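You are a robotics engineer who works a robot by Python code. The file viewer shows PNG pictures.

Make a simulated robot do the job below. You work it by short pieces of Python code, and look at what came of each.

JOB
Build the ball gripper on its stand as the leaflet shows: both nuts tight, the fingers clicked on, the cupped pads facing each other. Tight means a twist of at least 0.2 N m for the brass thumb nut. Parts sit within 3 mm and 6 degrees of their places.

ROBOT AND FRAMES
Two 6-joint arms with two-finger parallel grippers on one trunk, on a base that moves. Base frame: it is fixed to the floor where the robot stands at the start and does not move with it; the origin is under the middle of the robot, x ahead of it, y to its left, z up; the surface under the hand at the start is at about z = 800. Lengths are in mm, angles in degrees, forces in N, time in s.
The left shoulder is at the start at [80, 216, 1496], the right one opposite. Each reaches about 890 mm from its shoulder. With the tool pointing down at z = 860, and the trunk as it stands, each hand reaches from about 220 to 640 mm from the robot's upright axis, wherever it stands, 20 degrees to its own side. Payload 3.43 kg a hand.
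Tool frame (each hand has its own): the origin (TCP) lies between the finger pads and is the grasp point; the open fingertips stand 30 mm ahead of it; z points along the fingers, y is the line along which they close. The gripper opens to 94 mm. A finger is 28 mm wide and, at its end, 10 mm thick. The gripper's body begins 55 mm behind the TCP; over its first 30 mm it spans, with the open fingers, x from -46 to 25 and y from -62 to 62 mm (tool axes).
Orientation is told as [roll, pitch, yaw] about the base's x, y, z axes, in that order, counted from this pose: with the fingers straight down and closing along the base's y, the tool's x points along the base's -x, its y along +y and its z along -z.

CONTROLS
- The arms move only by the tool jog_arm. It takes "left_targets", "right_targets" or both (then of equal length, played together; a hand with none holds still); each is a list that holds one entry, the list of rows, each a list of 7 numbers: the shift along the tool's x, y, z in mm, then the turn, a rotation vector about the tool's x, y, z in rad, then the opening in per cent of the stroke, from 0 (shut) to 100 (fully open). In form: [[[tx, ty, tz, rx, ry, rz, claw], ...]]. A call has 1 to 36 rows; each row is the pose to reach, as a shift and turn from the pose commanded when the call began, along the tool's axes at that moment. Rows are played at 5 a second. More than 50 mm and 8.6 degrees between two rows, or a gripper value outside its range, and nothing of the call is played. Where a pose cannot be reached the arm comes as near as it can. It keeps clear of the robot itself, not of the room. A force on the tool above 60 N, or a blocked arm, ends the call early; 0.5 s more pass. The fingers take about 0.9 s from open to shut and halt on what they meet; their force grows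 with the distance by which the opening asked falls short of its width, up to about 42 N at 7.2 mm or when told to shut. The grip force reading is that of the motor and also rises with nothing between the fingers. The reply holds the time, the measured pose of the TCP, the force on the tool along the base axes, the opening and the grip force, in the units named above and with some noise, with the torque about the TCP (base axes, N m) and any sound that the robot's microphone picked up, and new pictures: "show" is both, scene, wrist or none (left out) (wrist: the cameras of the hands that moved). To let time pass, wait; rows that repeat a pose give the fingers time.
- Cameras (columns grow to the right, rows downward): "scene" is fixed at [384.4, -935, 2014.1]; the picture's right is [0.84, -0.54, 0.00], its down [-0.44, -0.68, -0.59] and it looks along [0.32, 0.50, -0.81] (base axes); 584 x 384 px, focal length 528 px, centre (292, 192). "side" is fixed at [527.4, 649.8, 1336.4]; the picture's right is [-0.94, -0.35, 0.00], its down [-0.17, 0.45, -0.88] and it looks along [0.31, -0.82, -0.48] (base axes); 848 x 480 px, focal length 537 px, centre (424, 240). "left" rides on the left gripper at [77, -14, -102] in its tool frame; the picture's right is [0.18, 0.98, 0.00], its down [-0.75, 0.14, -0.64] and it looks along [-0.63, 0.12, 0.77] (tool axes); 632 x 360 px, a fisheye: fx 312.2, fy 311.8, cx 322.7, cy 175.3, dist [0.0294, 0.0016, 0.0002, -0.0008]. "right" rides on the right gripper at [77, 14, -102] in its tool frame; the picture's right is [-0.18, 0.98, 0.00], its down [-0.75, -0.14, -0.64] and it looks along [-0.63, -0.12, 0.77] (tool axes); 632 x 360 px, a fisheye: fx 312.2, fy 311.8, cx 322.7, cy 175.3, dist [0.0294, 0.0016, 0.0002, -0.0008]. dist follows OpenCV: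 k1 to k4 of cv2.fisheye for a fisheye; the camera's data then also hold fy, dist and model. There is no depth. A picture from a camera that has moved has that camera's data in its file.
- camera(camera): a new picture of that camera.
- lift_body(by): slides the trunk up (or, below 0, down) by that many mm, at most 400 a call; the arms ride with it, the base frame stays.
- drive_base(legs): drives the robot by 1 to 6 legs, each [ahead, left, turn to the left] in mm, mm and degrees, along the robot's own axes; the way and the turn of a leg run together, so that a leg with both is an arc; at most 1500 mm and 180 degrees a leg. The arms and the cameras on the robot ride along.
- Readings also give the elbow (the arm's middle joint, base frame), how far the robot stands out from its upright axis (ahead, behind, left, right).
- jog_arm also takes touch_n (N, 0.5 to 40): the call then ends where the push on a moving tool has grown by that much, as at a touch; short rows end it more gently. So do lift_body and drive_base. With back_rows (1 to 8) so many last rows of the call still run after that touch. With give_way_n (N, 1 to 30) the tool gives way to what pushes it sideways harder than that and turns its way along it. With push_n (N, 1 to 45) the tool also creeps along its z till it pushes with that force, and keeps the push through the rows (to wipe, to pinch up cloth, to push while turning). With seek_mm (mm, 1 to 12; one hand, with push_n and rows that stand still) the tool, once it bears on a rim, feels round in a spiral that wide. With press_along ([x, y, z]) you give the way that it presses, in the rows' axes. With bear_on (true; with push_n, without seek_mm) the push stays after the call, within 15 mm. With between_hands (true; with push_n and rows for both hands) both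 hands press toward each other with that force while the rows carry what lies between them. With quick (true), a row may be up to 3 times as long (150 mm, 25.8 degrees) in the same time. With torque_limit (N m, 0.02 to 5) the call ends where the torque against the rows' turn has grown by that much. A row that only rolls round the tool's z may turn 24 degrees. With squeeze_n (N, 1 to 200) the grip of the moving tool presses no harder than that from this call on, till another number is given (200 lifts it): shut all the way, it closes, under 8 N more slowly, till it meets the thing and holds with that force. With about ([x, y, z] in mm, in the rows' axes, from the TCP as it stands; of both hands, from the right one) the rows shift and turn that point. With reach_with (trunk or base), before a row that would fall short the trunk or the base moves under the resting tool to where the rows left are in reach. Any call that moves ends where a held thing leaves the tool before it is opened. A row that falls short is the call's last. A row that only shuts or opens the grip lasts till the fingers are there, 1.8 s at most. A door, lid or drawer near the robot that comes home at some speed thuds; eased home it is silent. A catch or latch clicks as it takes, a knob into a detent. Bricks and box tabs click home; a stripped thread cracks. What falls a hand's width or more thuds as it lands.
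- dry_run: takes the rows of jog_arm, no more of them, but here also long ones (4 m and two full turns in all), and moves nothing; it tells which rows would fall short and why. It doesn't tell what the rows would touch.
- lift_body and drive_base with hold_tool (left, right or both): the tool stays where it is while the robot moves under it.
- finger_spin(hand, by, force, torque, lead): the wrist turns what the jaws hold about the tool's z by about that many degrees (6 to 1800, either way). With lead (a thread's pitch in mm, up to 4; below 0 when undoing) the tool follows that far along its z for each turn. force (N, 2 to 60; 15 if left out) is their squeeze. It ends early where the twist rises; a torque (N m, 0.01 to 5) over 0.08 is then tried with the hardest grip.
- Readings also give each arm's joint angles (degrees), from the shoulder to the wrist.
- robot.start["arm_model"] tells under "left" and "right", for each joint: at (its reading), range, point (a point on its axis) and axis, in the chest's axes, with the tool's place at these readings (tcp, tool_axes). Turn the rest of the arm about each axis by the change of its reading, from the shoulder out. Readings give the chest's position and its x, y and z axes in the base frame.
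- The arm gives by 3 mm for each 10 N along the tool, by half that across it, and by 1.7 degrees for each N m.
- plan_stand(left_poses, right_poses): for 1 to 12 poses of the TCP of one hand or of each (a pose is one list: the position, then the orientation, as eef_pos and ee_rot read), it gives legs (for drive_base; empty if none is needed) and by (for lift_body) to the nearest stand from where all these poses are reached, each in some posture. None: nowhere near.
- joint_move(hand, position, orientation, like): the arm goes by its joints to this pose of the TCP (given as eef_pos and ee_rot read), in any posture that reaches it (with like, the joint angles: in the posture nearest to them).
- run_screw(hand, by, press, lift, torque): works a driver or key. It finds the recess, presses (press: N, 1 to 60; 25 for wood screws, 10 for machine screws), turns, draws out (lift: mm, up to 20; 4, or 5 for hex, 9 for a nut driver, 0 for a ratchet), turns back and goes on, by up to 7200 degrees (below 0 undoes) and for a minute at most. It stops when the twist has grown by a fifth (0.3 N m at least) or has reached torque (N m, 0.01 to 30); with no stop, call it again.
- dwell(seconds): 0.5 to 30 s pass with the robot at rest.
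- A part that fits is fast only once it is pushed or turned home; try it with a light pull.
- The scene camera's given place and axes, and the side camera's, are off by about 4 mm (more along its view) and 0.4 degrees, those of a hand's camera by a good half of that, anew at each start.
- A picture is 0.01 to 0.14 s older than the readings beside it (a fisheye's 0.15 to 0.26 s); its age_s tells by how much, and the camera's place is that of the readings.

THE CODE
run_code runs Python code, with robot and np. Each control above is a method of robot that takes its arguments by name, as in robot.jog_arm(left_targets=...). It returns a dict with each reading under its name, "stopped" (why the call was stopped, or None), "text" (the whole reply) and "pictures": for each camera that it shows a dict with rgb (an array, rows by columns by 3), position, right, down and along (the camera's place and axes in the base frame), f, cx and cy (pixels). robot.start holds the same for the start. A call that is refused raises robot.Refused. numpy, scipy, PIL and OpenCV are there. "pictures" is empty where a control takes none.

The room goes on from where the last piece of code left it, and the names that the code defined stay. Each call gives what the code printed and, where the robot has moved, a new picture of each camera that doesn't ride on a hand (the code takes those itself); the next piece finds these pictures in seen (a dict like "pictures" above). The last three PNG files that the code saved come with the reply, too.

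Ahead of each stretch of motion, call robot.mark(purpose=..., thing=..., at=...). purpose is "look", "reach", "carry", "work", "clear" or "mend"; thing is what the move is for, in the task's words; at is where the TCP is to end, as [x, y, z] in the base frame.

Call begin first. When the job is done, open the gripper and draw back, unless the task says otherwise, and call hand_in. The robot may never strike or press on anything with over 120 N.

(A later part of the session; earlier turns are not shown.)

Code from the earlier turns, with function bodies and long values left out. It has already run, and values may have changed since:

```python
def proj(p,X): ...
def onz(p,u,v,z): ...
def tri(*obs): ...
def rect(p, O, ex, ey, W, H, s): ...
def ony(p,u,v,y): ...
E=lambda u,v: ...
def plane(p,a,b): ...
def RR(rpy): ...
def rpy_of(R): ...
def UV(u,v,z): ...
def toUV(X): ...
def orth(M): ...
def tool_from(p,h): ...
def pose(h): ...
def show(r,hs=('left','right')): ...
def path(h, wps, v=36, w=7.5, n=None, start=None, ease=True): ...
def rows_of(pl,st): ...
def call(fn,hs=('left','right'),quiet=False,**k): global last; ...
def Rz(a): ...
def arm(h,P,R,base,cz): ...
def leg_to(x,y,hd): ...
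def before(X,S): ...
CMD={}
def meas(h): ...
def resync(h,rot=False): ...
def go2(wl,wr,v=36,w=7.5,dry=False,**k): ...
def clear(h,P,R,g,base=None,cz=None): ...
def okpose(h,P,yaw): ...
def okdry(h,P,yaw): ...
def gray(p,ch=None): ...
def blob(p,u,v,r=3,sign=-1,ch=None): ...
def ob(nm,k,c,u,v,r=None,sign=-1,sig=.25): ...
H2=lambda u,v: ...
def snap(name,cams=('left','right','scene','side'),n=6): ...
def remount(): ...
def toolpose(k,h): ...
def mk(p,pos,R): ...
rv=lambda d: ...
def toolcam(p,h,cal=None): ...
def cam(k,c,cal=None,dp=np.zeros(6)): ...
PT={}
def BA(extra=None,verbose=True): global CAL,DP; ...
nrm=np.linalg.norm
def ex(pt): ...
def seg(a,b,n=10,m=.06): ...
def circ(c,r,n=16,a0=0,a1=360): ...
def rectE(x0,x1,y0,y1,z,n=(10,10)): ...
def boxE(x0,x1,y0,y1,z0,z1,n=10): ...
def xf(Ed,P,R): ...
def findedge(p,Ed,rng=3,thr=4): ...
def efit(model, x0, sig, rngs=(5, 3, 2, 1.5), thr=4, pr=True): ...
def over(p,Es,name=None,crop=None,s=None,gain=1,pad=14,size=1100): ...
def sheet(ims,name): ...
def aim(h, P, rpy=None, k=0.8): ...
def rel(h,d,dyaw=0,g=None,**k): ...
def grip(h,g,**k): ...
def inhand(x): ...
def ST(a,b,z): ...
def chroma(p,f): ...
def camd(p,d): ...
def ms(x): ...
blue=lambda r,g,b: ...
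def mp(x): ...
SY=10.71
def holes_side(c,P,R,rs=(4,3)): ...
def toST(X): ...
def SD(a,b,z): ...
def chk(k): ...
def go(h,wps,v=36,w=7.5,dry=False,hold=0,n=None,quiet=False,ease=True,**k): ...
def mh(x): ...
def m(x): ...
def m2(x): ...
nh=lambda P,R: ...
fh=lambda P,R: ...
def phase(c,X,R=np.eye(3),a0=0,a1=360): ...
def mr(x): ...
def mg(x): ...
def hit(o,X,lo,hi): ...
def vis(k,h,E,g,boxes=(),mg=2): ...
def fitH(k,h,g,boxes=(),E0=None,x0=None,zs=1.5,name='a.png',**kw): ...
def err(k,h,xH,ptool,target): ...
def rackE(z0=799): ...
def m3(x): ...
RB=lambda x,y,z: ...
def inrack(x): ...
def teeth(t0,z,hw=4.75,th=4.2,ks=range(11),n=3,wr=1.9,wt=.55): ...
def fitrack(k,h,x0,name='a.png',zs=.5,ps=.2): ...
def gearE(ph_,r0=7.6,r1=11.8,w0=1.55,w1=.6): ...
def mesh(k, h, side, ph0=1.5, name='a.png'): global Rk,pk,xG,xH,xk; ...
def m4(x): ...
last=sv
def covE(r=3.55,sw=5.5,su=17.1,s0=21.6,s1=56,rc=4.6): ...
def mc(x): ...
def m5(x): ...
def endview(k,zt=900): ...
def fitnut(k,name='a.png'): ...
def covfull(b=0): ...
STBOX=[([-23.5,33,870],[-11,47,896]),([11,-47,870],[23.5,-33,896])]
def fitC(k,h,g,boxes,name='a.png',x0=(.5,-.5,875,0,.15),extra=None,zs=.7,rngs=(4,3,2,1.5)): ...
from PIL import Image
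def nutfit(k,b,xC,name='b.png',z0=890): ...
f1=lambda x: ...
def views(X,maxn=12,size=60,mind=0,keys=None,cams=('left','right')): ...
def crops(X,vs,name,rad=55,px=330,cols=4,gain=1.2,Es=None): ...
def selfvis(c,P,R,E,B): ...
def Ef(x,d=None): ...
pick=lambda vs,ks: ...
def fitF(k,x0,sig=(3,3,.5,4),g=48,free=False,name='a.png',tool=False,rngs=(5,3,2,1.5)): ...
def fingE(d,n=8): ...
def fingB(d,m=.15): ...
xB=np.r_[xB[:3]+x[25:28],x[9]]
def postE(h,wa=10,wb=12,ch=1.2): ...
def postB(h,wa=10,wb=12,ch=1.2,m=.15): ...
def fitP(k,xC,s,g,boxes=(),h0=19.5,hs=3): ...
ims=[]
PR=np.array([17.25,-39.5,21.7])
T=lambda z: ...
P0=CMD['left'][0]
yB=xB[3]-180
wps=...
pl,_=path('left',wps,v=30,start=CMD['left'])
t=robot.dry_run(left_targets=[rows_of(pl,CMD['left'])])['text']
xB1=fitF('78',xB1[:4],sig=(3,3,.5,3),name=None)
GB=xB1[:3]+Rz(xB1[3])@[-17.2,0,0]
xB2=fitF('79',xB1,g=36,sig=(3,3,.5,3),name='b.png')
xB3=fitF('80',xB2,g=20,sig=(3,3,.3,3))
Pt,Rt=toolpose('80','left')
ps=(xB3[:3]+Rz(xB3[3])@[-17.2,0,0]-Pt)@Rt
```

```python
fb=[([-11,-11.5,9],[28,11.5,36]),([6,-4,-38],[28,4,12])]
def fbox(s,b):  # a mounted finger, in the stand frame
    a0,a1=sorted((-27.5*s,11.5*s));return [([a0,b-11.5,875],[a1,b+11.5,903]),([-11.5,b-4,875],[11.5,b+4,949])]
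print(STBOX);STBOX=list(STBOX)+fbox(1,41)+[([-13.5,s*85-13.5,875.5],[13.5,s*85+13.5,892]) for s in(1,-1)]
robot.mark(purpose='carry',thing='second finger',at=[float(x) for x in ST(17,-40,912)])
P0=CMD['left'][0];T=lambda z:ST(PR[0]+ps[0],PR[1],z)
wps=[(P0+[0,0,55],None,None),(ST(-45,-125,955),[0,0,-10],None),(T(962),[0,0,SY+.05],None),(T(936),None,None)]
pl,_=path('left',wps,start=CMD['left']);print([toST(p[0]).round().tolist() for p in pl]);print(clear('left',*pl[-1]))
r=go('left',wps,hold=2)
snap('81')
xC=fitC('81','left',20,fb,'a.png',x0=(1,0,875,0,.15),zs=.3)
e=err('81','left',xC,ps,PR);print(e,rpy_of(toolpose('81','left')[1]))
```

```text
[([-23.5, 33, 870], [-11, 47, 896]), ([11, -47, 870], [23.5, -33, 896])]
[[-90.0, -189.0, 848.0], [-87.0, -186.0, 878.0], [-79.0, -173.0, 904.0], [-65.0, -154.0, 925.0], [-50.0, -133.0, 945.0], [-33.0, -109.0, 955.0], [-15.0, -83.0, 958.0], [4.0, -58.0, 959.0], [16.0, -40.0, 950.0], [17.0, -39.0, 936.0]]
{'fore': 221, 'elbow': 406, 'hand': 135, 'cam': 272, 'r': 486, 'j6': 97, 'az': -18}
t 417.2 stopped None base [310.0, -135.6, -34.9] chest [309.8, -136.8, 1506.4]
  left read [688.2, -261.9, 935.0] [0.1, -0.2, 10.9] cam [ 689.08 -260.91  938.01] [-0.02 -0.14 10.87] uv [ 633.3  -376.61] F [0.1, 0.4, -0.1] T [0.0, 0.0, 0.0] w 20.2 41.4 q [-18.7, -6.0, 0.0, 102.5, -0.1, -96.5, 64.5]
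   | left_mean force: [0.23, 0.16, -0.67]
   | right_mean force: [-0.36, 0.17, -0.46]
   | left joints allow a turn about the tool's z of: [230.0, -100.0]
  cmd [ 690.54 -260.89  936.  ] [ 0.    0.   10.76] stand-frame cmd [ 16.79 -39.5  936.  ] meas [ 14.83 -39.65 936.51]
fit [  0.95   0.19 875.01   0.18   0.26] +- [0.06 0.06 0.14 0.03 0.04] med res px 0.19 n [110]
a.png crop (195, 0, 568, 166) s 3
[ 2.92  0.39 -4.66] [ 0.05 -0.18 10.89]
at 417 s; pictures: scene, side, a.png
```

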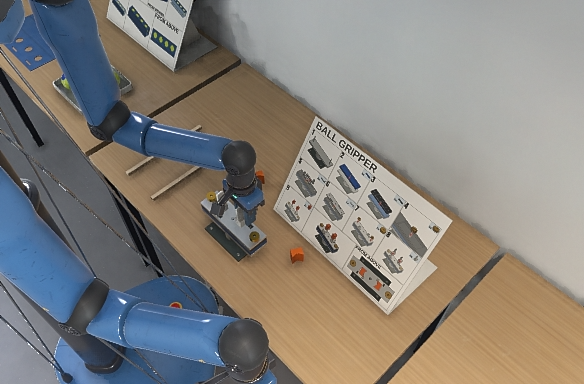

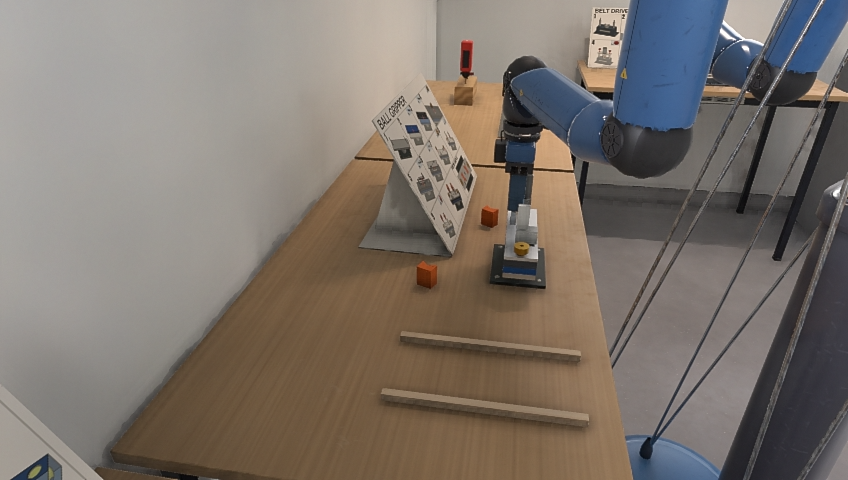

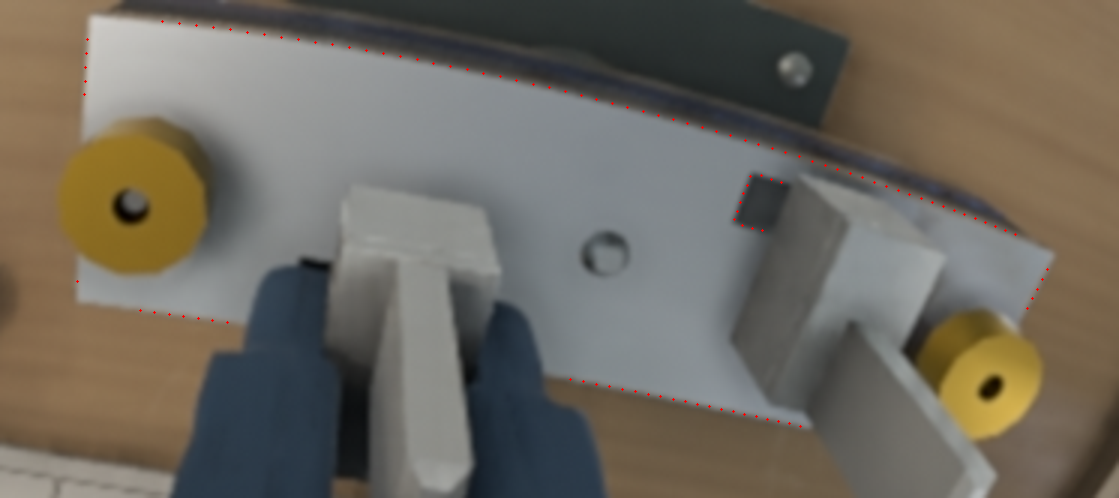

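```python
xF=fitF('81',np.r_[ST(xC[0],xC[1]+41,876.8),SY],g=20,sig=(2,2,1,2),name='b.png');print('left finger rel cover',toST(xF[:3])-xC[:3],xF[3]-SY)
sv=STBOX;STBOX=sv[:2];x77=fitC('77','left',20,[([-28,-11,11],[11,11,38])],None,x0=(1,0,874.5,0,.15),zs=.5);STBOX=sv
xp,_=fitP('77',x77,-1,20,h0=21.7,hs=.2)
PR=np.array([17.25,(xp[1]-39.5)/2,21.7]);e=err('81','left',xC,ps,PR);print(PR,e)
r=rel('left',SD(e[0]*.92,e[1],-2.5),n=2,hold=2)
snap('82',('left',))
xC=fitC('82','left',20,fb,None,x0=(1,0,875,0,.15),zs=.3)
e=err('82','left',xC,ps,PR);print(e,rpy_of(toolpose('82','left')[1]))
```

```text
fit [ 660.77 -184.59  875.53   10.73] +- [0.05 0.12 0.13 0.15] med res px 0.34 n [150]
b.png crop (424, 43, 540, 206) s 5
left finger rel cover [ 0.77 40.81  0.52] 0.023839830093464798
fit [  1.19   0.06 874.84   0.19   0.18] +- [0.07 0.04 0.09 0.03 0.03] med res px 0.1 n [120]
fit [ 17.12 -39.36  21.69   9.31  12.04] +- [0.18 0.12 0.19 0.12 0.1 ] med res px 0.21 n [57]
[ 17.25 -39.43  21.7 ] [ 2.92  0.46 -4.66]
t 418.1 stopped None base [310.0, -135.6, -34.9] chest [309.9, -136.5, 1506.4]
  left read [692.2, -260.2, 933.9] [0.1, -0.2, 10.9] cam [ 693.27 -259.7   934.32] [ 0.07 -0.06 10.94] uv [ 637.64 -376.14] F [0.4, -0.1, -1.6] T [-0.02, 0.02, -0.03] w 20.2 41.8 q [-18.0, -5.9, 0.0, 101.9, -0.1, -96.1, 63.8]
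   | left_mean force: [0.14, 0.24, -0.25]
   | right_mean force: [0.45, -0.1, -0.34]
   | left joints allow a turn about the tool's z of: [230.0, -100.0]
  cmd [ 693.1  -259.94  933.5 ] [ 0.    0.   10.76] stand-frame cmd [ 19.48 -39.04 933.5 ] meas [ 19.12 -38.98 934.11]
fit [  1.13  -0.38 875.36   0.23   0.28] +- [0.06 0.05 0.14 0.03 0.04] med res px 0.22 n [111]
[-1.13 -0.79 -1.91] [ 0.09 -0.14 10.92]
at 418 s; pictures: scene, side, b.png
```

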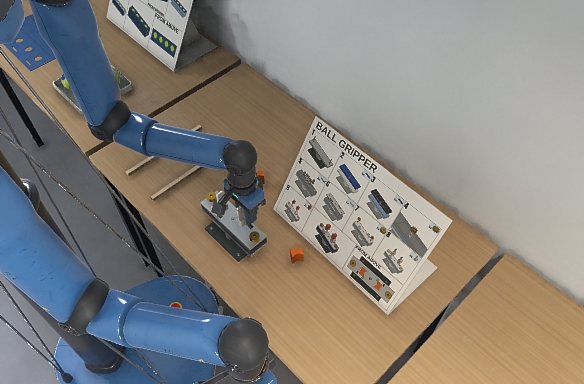

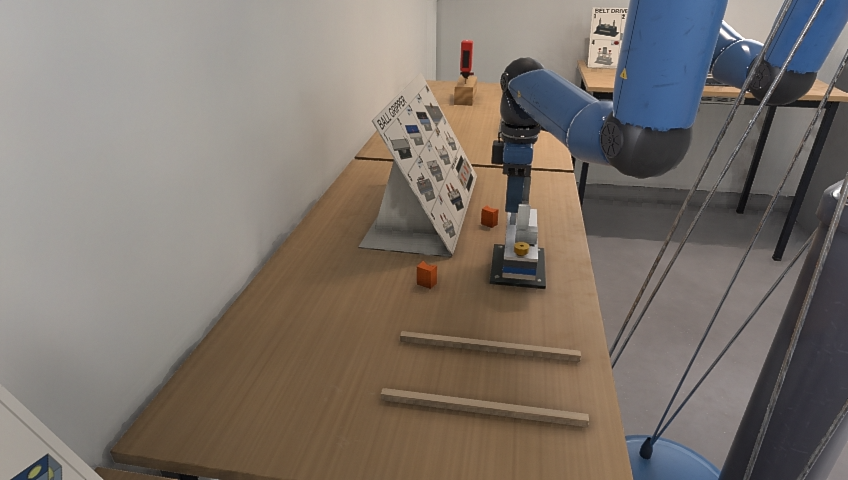

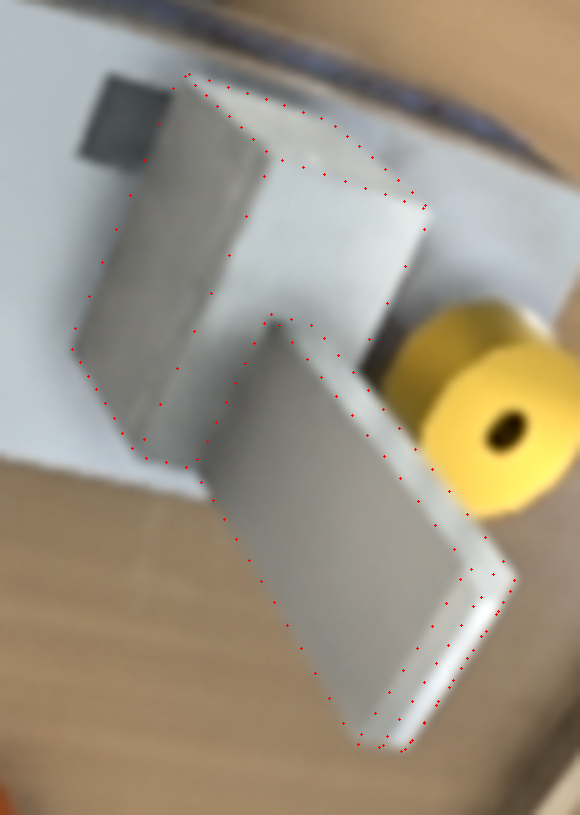

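```python
P0=CMD['left'][0]
st=CMD['left'];pl=[(P0+SD(-1.1,-.7,-z),st[1],0) for z in (.4,1.2,2.4,4,6,8,10,12,14,16,18,20,22,23.5)]
r=call('jog_arm',('left',),left_targets=[rows_of(pl,st)],touch_n=7)
if r['stopped']:
    z=meas('left')[0][2];CMD['left']=(np.r_[pl[-1][0][:2],z],st[1])
else: CMD['left']=pl[-1][:2]
print([l for l in r['text'].split('\n') if not l.startswith(('left','right','chest','trunk','robot','stands'))])
snap('83',('left',))
xC=fitC('83','left',20,fb,'a.png',x0=(1,0,875,0,.15),zs=.4)
e=err('83','left',xC,ps,PR);print(e,rpy_of(toolpose('83','left')[1]))
```

```text
t 420.0 stopped stopped in row 7 (left hand): the force on the tool changed by as much as was asked; the commanded pose now lies on the row's line, as far along as the tool got base [310.0, -135.6, -34.9] chest [309.7, -136.6, 1506.3]
  left read [691.1, -262.0, 928.9] [0.1, -0.1, 10.9] cam [ 693.12 -260.5   931.51] [ 0.1   0.02 10.92] uv [ 637.35 -376.9 ] F [-0.2, -0.1, 0.9] T [0.03, 0.01, 0.01] w 20.2 42.1 q [-18.3, -5.6, 0.0, 101.1, -0.1, -95.6, 64.0]
   | left joints allow a turn about the tool's z of: [230.0, -100.0]
   | stopped in row 7 (left hand): the force on the tool changed by as much as was asked; the commanded pose now lies on the row's line, as far along as the tool got
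['clock: 420.0', "stopped in row 7 (left hand): the force on the tool changed by as much as was asked; the commanded pose now lies on the row's line, as far along as the tool got"]
fit [  0.69   0.44 874.58   0.26   0.23] +- [0.06 0.06 0.15 0.03 0.04] med res px 0.17 n [111]
a.png crop (193, 0, 576, 168) s 3
[-0.64  1.2   1.21] [ 0.1  -0.05 10.91]
at 420 s; pictures: scene, side, a.png
```

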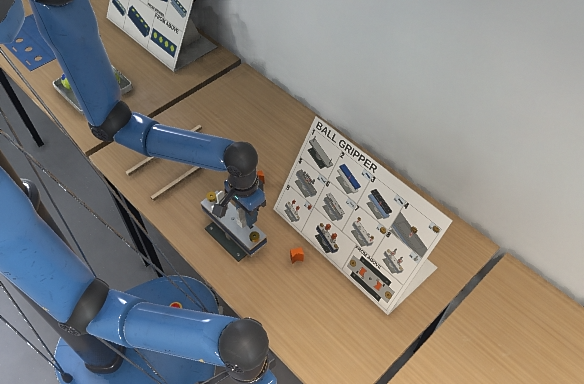

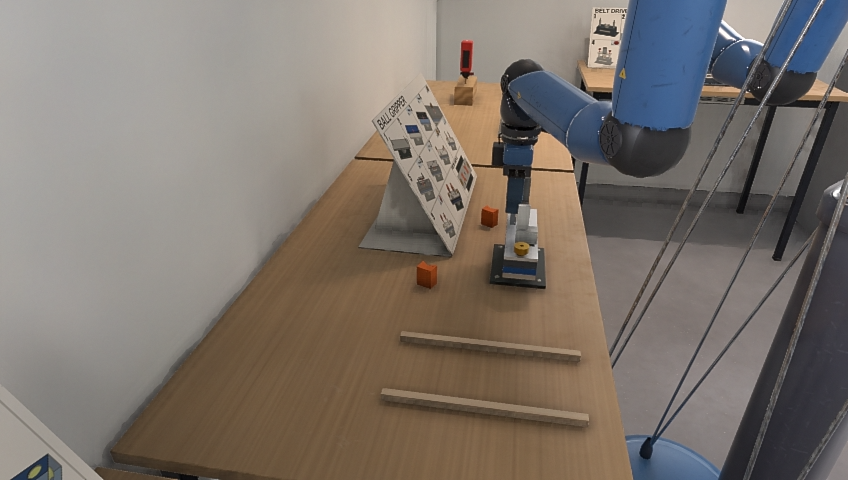

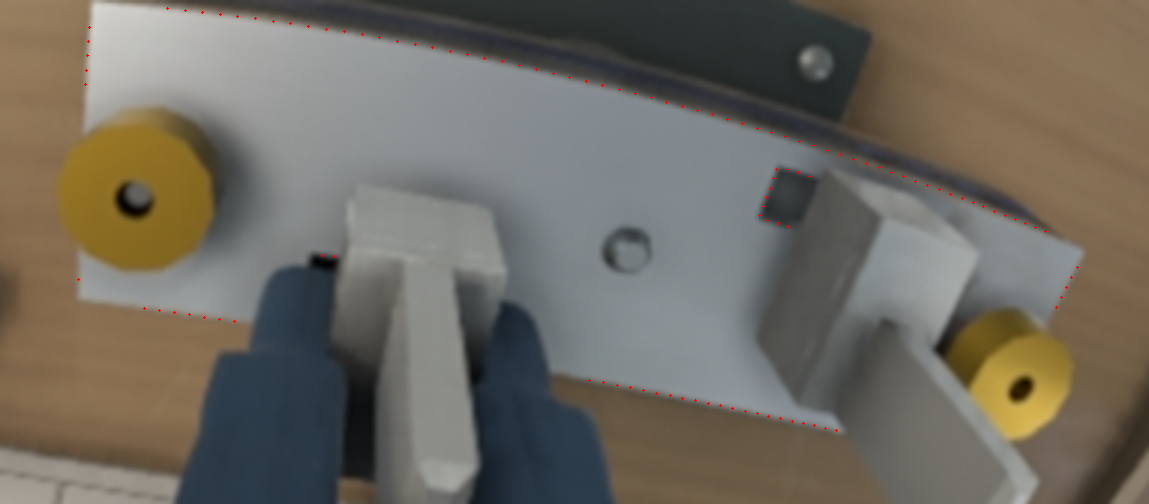

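```python
def down(d,zs,touch=7,g=0):
    st=CMD['left'];pl=[(st[0]+SD(d[0],d[1],-z),st[1],g) for z in zs]
    r=call('jog_arm',('left',),left_targets=[rows_of(pl,st)],touch_n=touch)
    CMD['left']=(np.r_[pl[-1][0][:2],meas('left')[0][2]-.5],st[1]) if r['stopped'] else pl[-1][:2]
    print('cmd',toST(CMD['left'][0]));return r
r=down((-.8,1.0),(-.3,0,1,2.5,4,6,8,10,12,14,16,18,20))
snap('84',('left',))
xC=fitC('84','left',20,fb,'a.png',x0=(1,0,875,0,.15),zs=.4)
e=err('84','left',xC,ps,PR);print(e,rpy_of(toolpose('84','left')[1]))
```

```text
t 422.9 stopped None base [310.0, -135.6, -34.9] chest [310.6, -136.3, 1506.6]
  left read [690.1, -259.8, 910.5] [0.0, -0.2, 10.9] cam [ 691.49 -259.95  911.62] [ 0.05  0.01 10.86] uv [ 635.84 -376.08] F [1.2, -0.6, 2.6] T [0.01, -0.01, 0.01] w 20.2 41.9 q [-18.3, -5.8, 0.0, 97.9, -0.1, -92.1, 64.1]
   | left joints allow a turn about the tool's z of: [230.0, -100.0]
   | heard: snap
cmd [ 17.58 -38.74 910.21]
fit [  0.3    0.6  873.32   0.23   0.15] +- [0.06 0.05 0.12 0.03 0.04] med res px 0.17 n [102]
a.png crop (182, 0, 590, 182) s 3
[-0.06 -0.2  19.1 ] [ 0.02 -0.12 10.88]
at 423 s; pictures: scene, side, a.png
```

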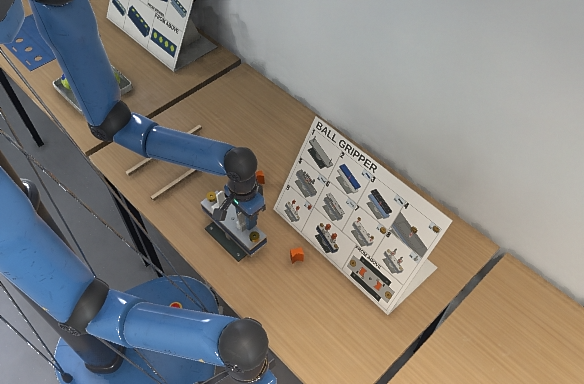

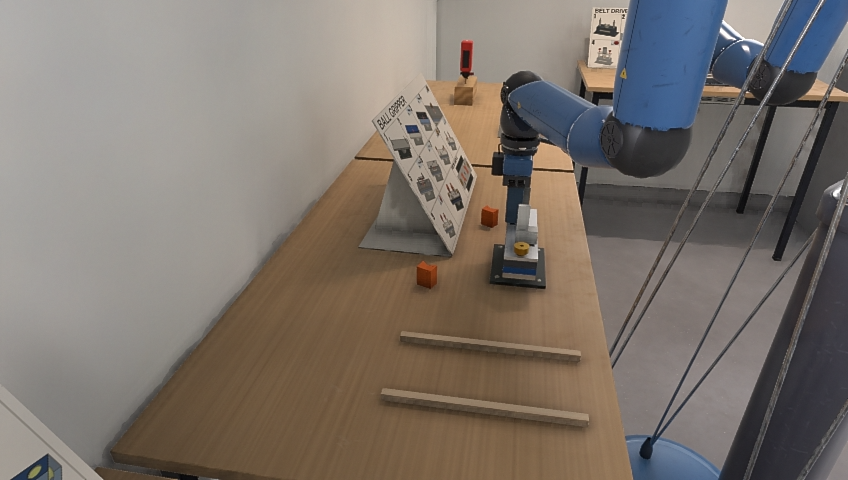

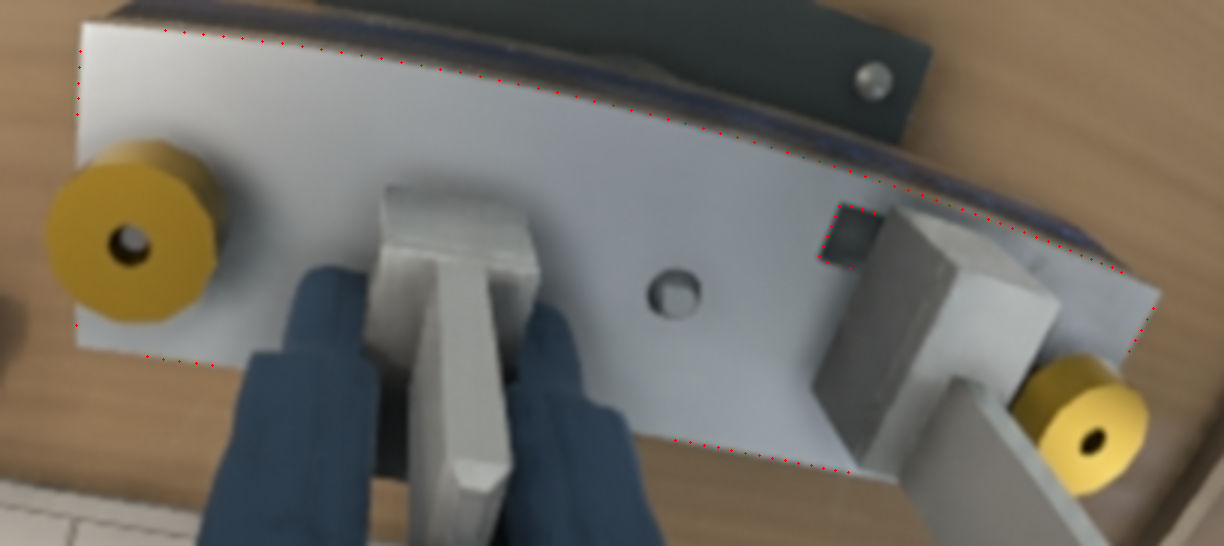

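```python
robot.mark(purpose='work',thing='second finger',at=[float(x) for x in CMD['left'][0]])
r=rel('left',[0,0,-2.8],n=2,hold=2)
r=rel('left',[0,0,5.3],n=3,hold=3)
snap('85');xC=fitC('85','left',20,fb,None,x0=(1,0,874.5,0,.15),zs=.5);print(err('85','left',xC,ps,PR))
QA=np.array([805,-110,818.]);QB=np.array([760,-380,818.])
qA=views(QA,16);qB=views(QB,16)
crops(QA,qA,'a.png',rad=45);crops(QB,qB,'b.png',rad=45)
```

```text
t 423.8 stopped None base [310.0, -135.5, -34.9] chest [309.7, -135.5, 1507.3]
  left read [690.1, -259.9, 910.5] [0.1, -0.2, 10.9] cam [ 691.61 -260.06  911.62] [ 0.17  0.03 10.86] uv [ 635.94 -376.21] F [0.2, 2.2, 11.1] T [0.11, 0.08, -0.04] w 20.2 41.7 q [-18.3, -5.6, 0.0, 97.7, -0.1, -92.2, 64.0]
   | left_mean force: [0.04, 1.58, 11.05]
   | right_mean force: [0.22, 0.27, 0.37]
   | left joints allow a turn about the tool's z of: [230.0, -100.0]
  cmd [ 691.17 -260.    907.41] [ 0.    0.   10.76] stand-frame cmd [ 17.58 -38.74 907.41] meas [ 17.27 -38.66 911.06]
t 425.1 stopped None base [310.0, -135.6, -34.9] chest [311.0, -136.4, 1506.1]
  left read [691.6, -260.6, 912.1] [0.0, -0.1, 10.9] cam [ 691.07 -259.68  911.94] [-0.03 -0.02 10.86] uv [ 635.48 -375.74] F [-0.3, -0.3, -1.6] T [-0.05, 0.07, 0.0] w 20.2 42.0 q [-18.2, -5.7, 0.0, 98.0, 0.0, -92.2, 64.0]
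   | left_mean force: [-1.66, 0.21, -1.53]
   | right_mean force: [0.03, -0.01, -0.08]
   | left joints allow a turn about the tool's z of: [230.0, -100.0]
  cmd [ 691.17 -260.    912.71] [ 0.    0.   10.76] stand-frame cmd [ 17.58 -38.74 912.71] meas [ 17.71 -38.91 912.02]
fit [  0.91   0.65 874.56   0.36   0.26] +- [0.06 0.05 0.13 0.04 0.04] med res px 0.21 n [102]
[ 0.19  0.27 19.38]
at 425 s; pictures: scene, side, a.png, b.png
```

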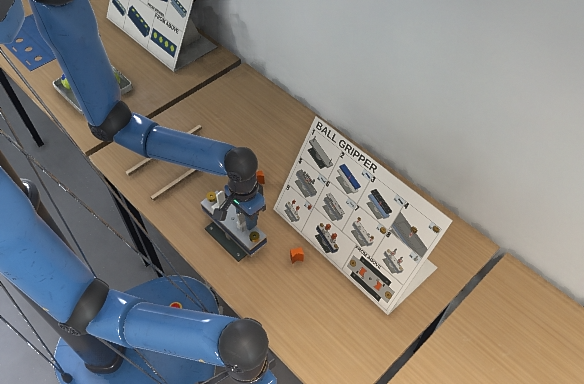

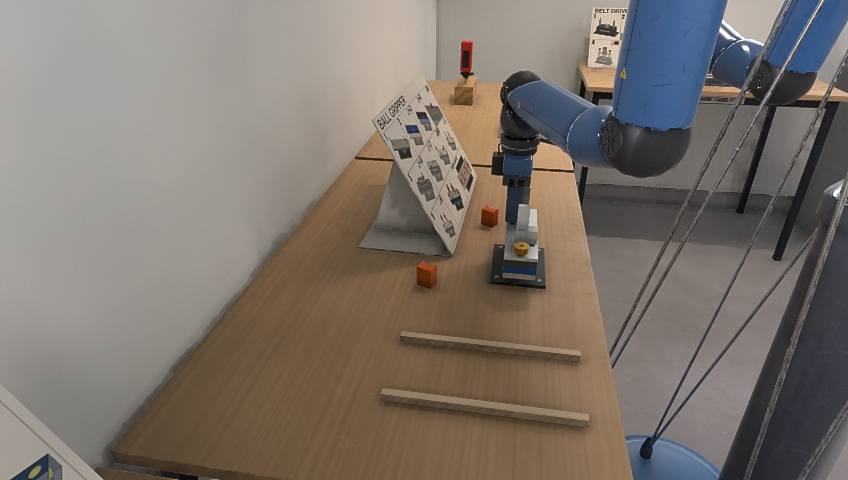

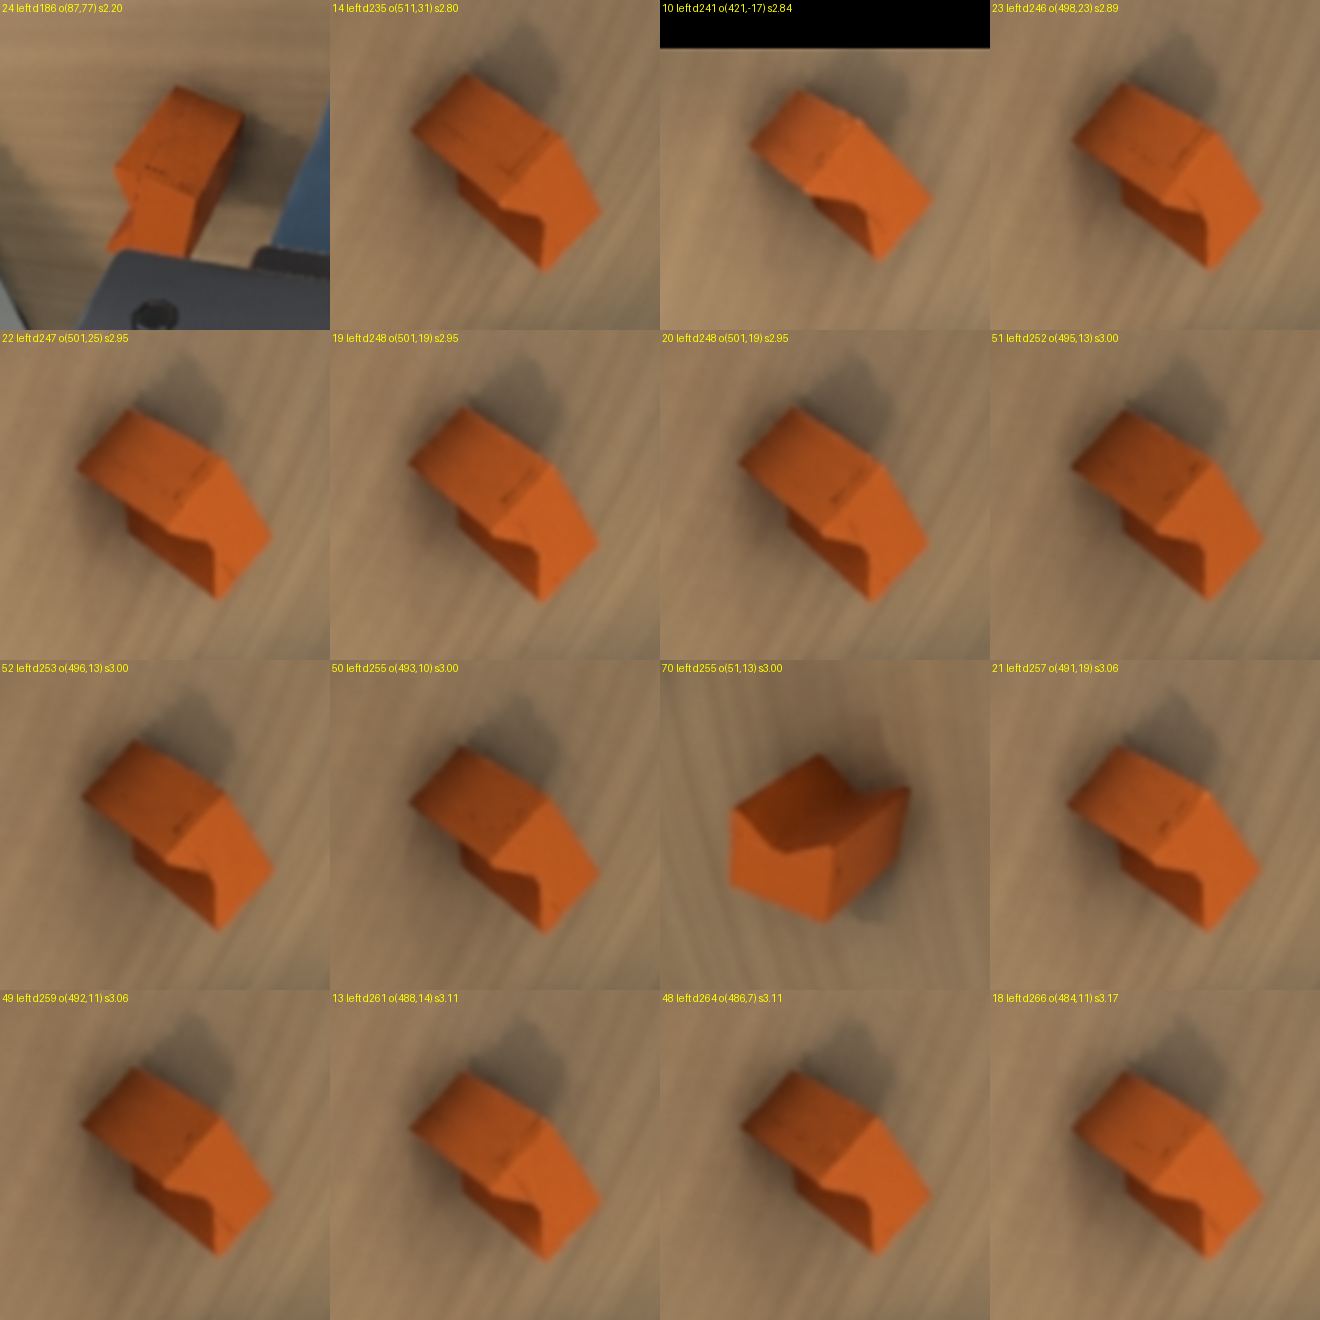

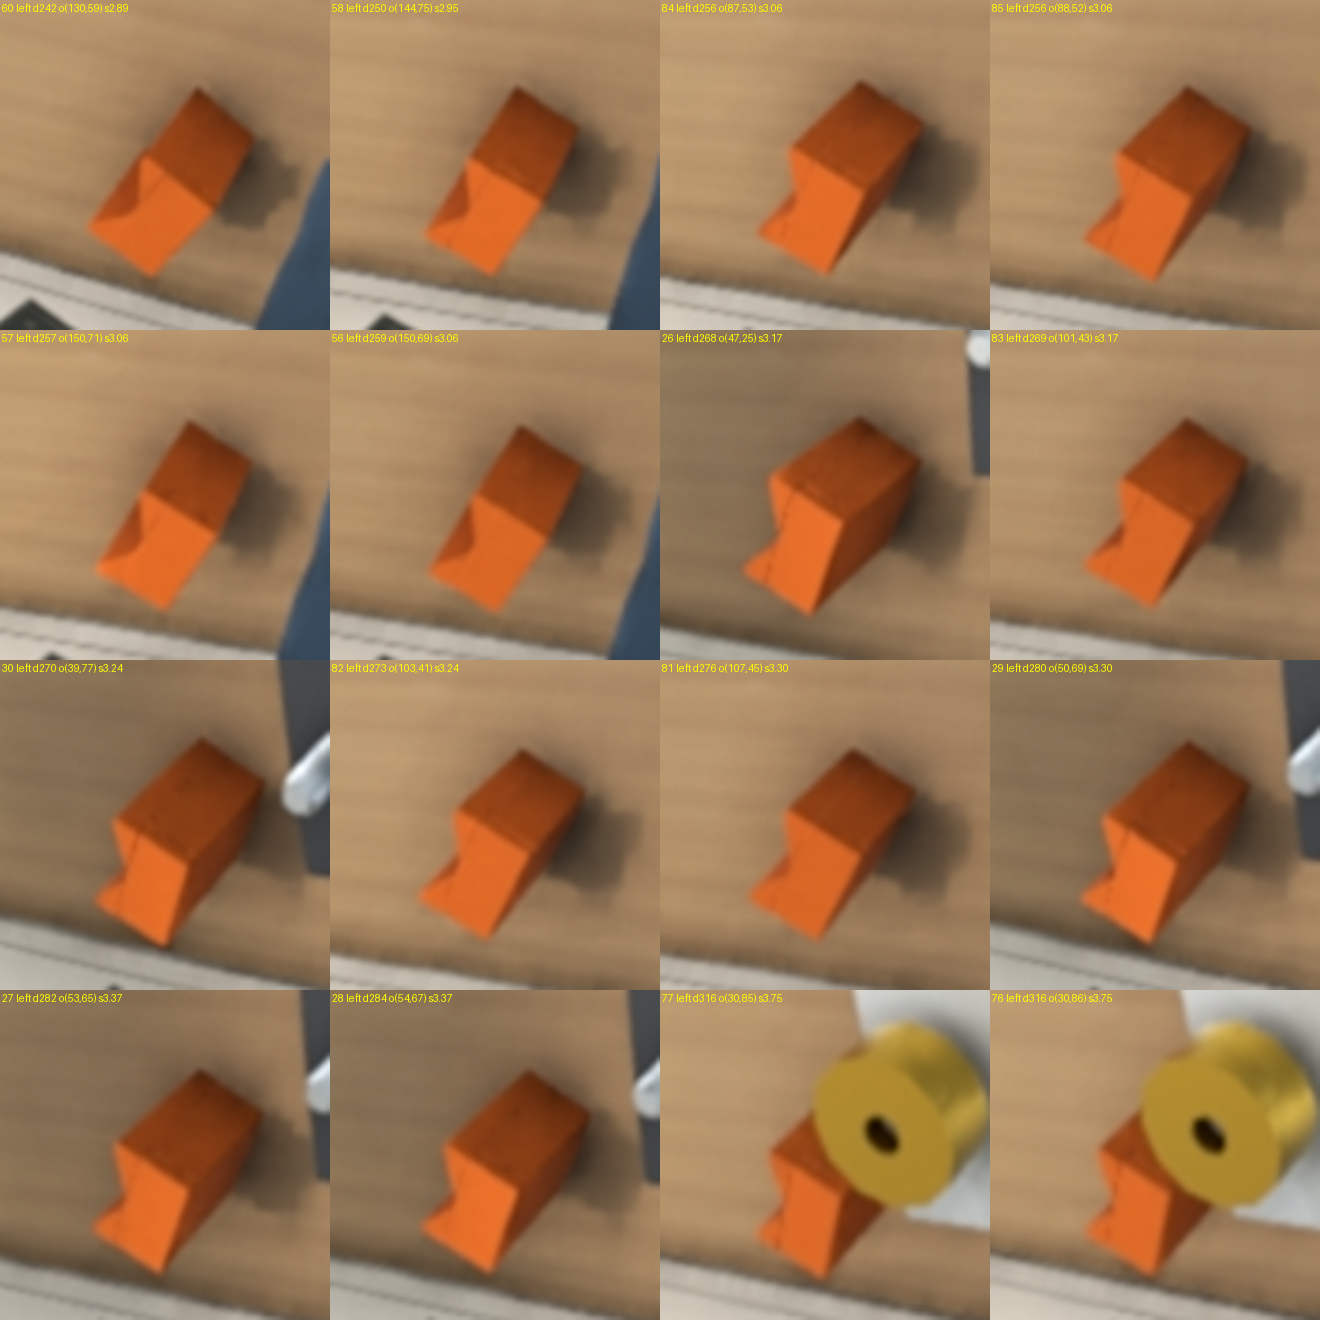

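```python
r=rel('left',[0,0,1.3],n=1,hold=3)
def padpoly(d):
    W,D,Dv,H,wv=d;return np.array([[0,-W/2],[D,-W/2],[Dv,-wv],[Dv,wv],[D,W/2],[0,W/2]])
def padE(d,n=8):
    p=padpoly(d);H=d[3];E=[]
    for i in range(6):
        a,b=p[i],p[(i+1)%6];m=2 if i==2 else n
        E+=[seg([*a,z],[*b,z],m) for z in(0,H)]
        if i not in(2,3): E.append(seg([*a,0],[*a,H],n))
    return np.vstack(E)
def padin(X,d,m=.25):
    W,D,Dv,H,wv=d;fr=Dv+np.clip(np.abs(X[...,1])-wv,0,None)/(W/2-wv)*(D-Dv)
    return (X[...,0]>m)&(X[...,0]<fr-m)&(np.abs(X[...,1])<W/2-m)&(X[...,2]>m)&(X[...,2]<H-m)
def padvis(c,P,R,d):
    E=padE(d);o=(c['position']-P)@R;u=o-E[:,:3];u/=nrm(u,axis=1)[:,None]
    return ~padin(E[:,None,:3]+u[:,None]*np.arange(.5,55,.5)[None,:,None],d).any(1)
PD=np.array([30,21.5,13.6,35,2.])
def px(k,o,s,t,u,v): return (cam(k,'left'),o[0]+(u-t[0]*330)/s-.5,o[1]+(v-t[1]*330)/s-.5)
# back corners of the top faces
A0,ra=tri(px('14',(511,31),2.8,(1,0),560,137),px('70',(51,13),3.,(2,2),824,923));A1,rb=tri(px('14',(511,31),2.8,(1,0),601,211),px('70',(51,13),3.,(2,2),729,884));print(A0,A1,ra,rb)
zt=832
A0,A1=[onz(*px('70',(51,13),3.,(2,2),*q),zt) for q in((824,923),(729,884))]
B0,B1=[onz(*px('84',(87,53),3.06,(2,0),*q),zt) for q in((864,192),(827,274))];print(A0,A1,B0,B1)
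ang=lambda v:np.degrees(np.arctan2(v[1],v[0]))
pA=np.r_[(A0+A1)[:2]/2,798.5,ang(A1-A0)-90];pB=np.r_[(B0+B1)[:2]/2,798.5,ang(B1-B0)-90];print(pA,pB)
V=[(k,'left',pA,40,0) for k in('70','24','14','10','51')]+[(k,'left',pB,30,1) for k in('84','60','59','26')]
Cs=[cam(k,h) for k,h,*_ in V];x=np.r_[PD,pA[3],pB[3],np.zeros(3*len(V))];x00=x.copy()
for it in range(2):
    oks=[padvis(c,v[2][:3],Rz(x[5+v[4]]),PD)&vis(v[0],v[1],xf(padE(PD),v[2][:3],Rz(v[2][3])),v[3]) for c,v in zip(Cs,V)]
    f=lambda x:[(c,xf(padE(x[:5])[ok],v[2][:3]+x[7+3*i:10+3*i],Rz(x[5+v[4]]))) for i,(c,v,ok) in enumerate(zip(Cs,V,oks))]
    x=efit(f,x,np.r_[[2]*5,5,5,[1.5,1.5,.5]*len(V)],thr=3,rngs=(6,4,3,2,1.5),pr=False)
    PD=x[:5].copy();print(x[:7]);print(x[7:].reshape(-1,3).T)
ims=[over(c,[E[:0],E],None,gain=1.1,size=330) for c,E in f(x)]
sheet(ims[:5],'a.png');sheet(ims[5:],'b.png')
pA=np.r_[pA[:3]+x[7:10],x[5]];pB=np.r_[pB[:3]+x[22:25],x[6]];print(pA,pB)
```

```text
t 426.0 stopped None base [310.0, -135.6, -34.9] chest [311.1, -136.7, 1506.1]
  left read [691.7, -260.4, 912.1] [-0.2, 0.2, 10.9] cam [ 692.71 -259.79  914.56] [-0.11  0.09 10.83] uv [ 637.07 -376.13] F [-2.3, -1.5, -5.6] T [-0.12, 0.05, -0.02] w 20.2 42.2 q [-18.1, -5.8, 0.0, 98.0, 0.2, -92.2, 63.8]
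   | left_mean force: [-1.88, -1.61, -5.3]
   | right_mean force: [0.09, 0.07, 0.02]
   | left joints allow a turn about the tool's z of: [230.0, -100.0]
  cmd [ 691.17 -260.    914.01] [ 0.    0.   10.76] stand-frame cmd [ 17.58 -38.74 914.01] meas [ 18.57 -39.03 913.33]
[794.44 -96.37 837.69] [ 823.09 -101.6   837.09] [array([0.4, 0.1]), array([ 0.3, -0.2])] [array([0.4, 0.1]), array([ 0.3, -0.2])]
[798.69 -92.25 832.  ] [827.78 -98.05 832.  ] [ 753.65 -363.96  832.  ] [ 781.37 -373.17  832.  ]
[ 813.24  -95.15  798.5  -101.28] [ 767.51 -368.56  798.5  -108.38]
[  29.5    21.4    14.8    37.5     0.77 -101.1  -109.25]
[[-2.98 -1.97 -2.27 -2.61 -2.19 -1.3  -0.67  0.   -0.69]
 [-2.03 -2.58 -3.62 -3.97 -3.93  1.37  0.91  0.    0.85]
 [-0.56 -0.17 -0.22  0.05 -0.03 -1.43 -0.14 -0.    0.88]]
[  29.49   21.4    14.8    37.51    0.76 -101.11 -109.22]
[[-2.93 -1.93 -2.27 -2.66 -2.26 -1.2  -0.65  0.   -0.83]
 [-1.99 -2.62 -3.62 -3.97 -3.94  1.31  0.92  0.    1.  ]
 [-0.64 -0.24 -0.24  0.12  0.03 -1.59 -0.18 -0.    1.09]]
Traceback (most recent call last):
  File "code129", line 33, in <module>
    ims=[over(c,[E[:0],E],None,gain=1.1,size=330) for c,E in f(x)]
         ~~~~^^^^^^^^^^^^^^^^^^^^^^^^^^^^^^^^^^^^
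  File "code22", line 33, in over
    im=Image.fromarray(np.clip(p['rgb']*float(gain),0,255).astype(np.uint8)).crop(crop);im=im.resize((im.width*s,im.height*s),Image.BICUBIC);d=ImageDraw.Draw(im)
ValueError: Coordinate 'lower' is less than 'upper'
at 426 s; pictures: scene, side
```

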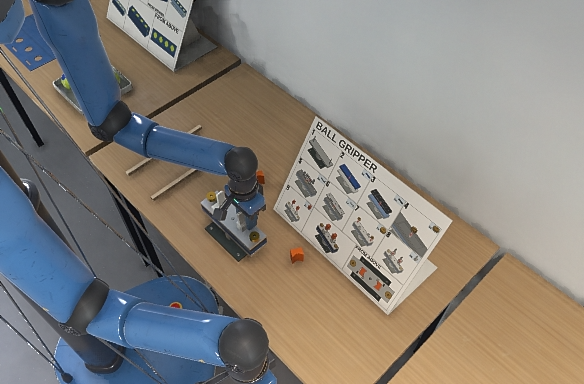

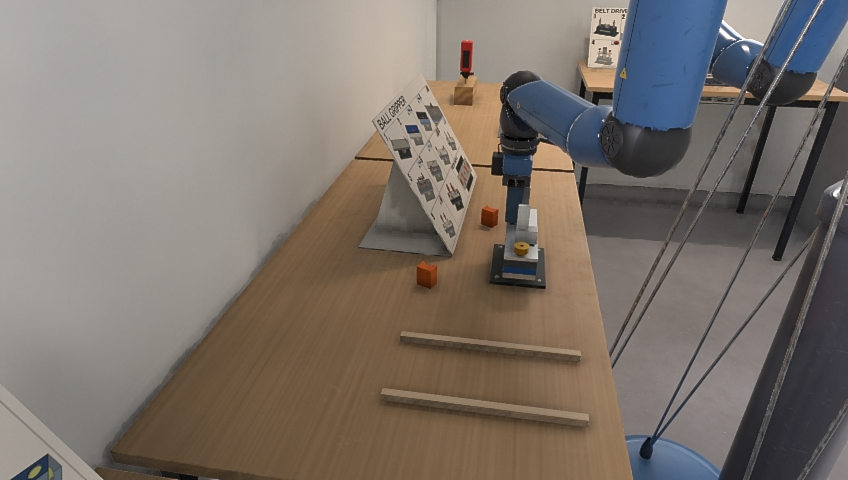

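```python
ims=[over(c,[E[:1],E],None,gain=1.1,size=330) for c,E in f(x) if len(E)>5 and (proj(c,E[:,:3])>0).all()]
sheet(ims[:4],'a.png');sheet(ims[4:],'b.png')
pA=np.r_[pA[:3]+x[7:10],x[5]];pB=np.r_[pB[:3]+x[22:25],x[6]];print(pA,pB,toUV(pA[:3]),toUV(pB[:3]))
ex=(PT['TR']-PT['TL']);Wl=nrm(ex);ex/=Wl;ey=PT['BL']-PT['TL'];Hl=nrm(ey);ey/=Hl
ims=[Image.fromarray(rect(cam(k,h),PT['TL']+ey*Hl*.6,ex,ey,Wl,Hl*.4,3.2)) for k,h in(('2','left'),('26','right'),('70','scene'))]
S=Image.new('RGB',(ims[0].width,ims[0].height*3))
for i,im in enumerate(ims): S.paste(im,(0,i*im.height))
S.save('c.png')
```

```text
[ 810.31  -97.14  797.86 -101.11] [ 766.31 -367.26  796.91 -109.22] [ 781.13 -236.38  797.86] [ 690.89 -494.74  796.91]
at 426 s; pictures: a.png, b.png, c.png
```

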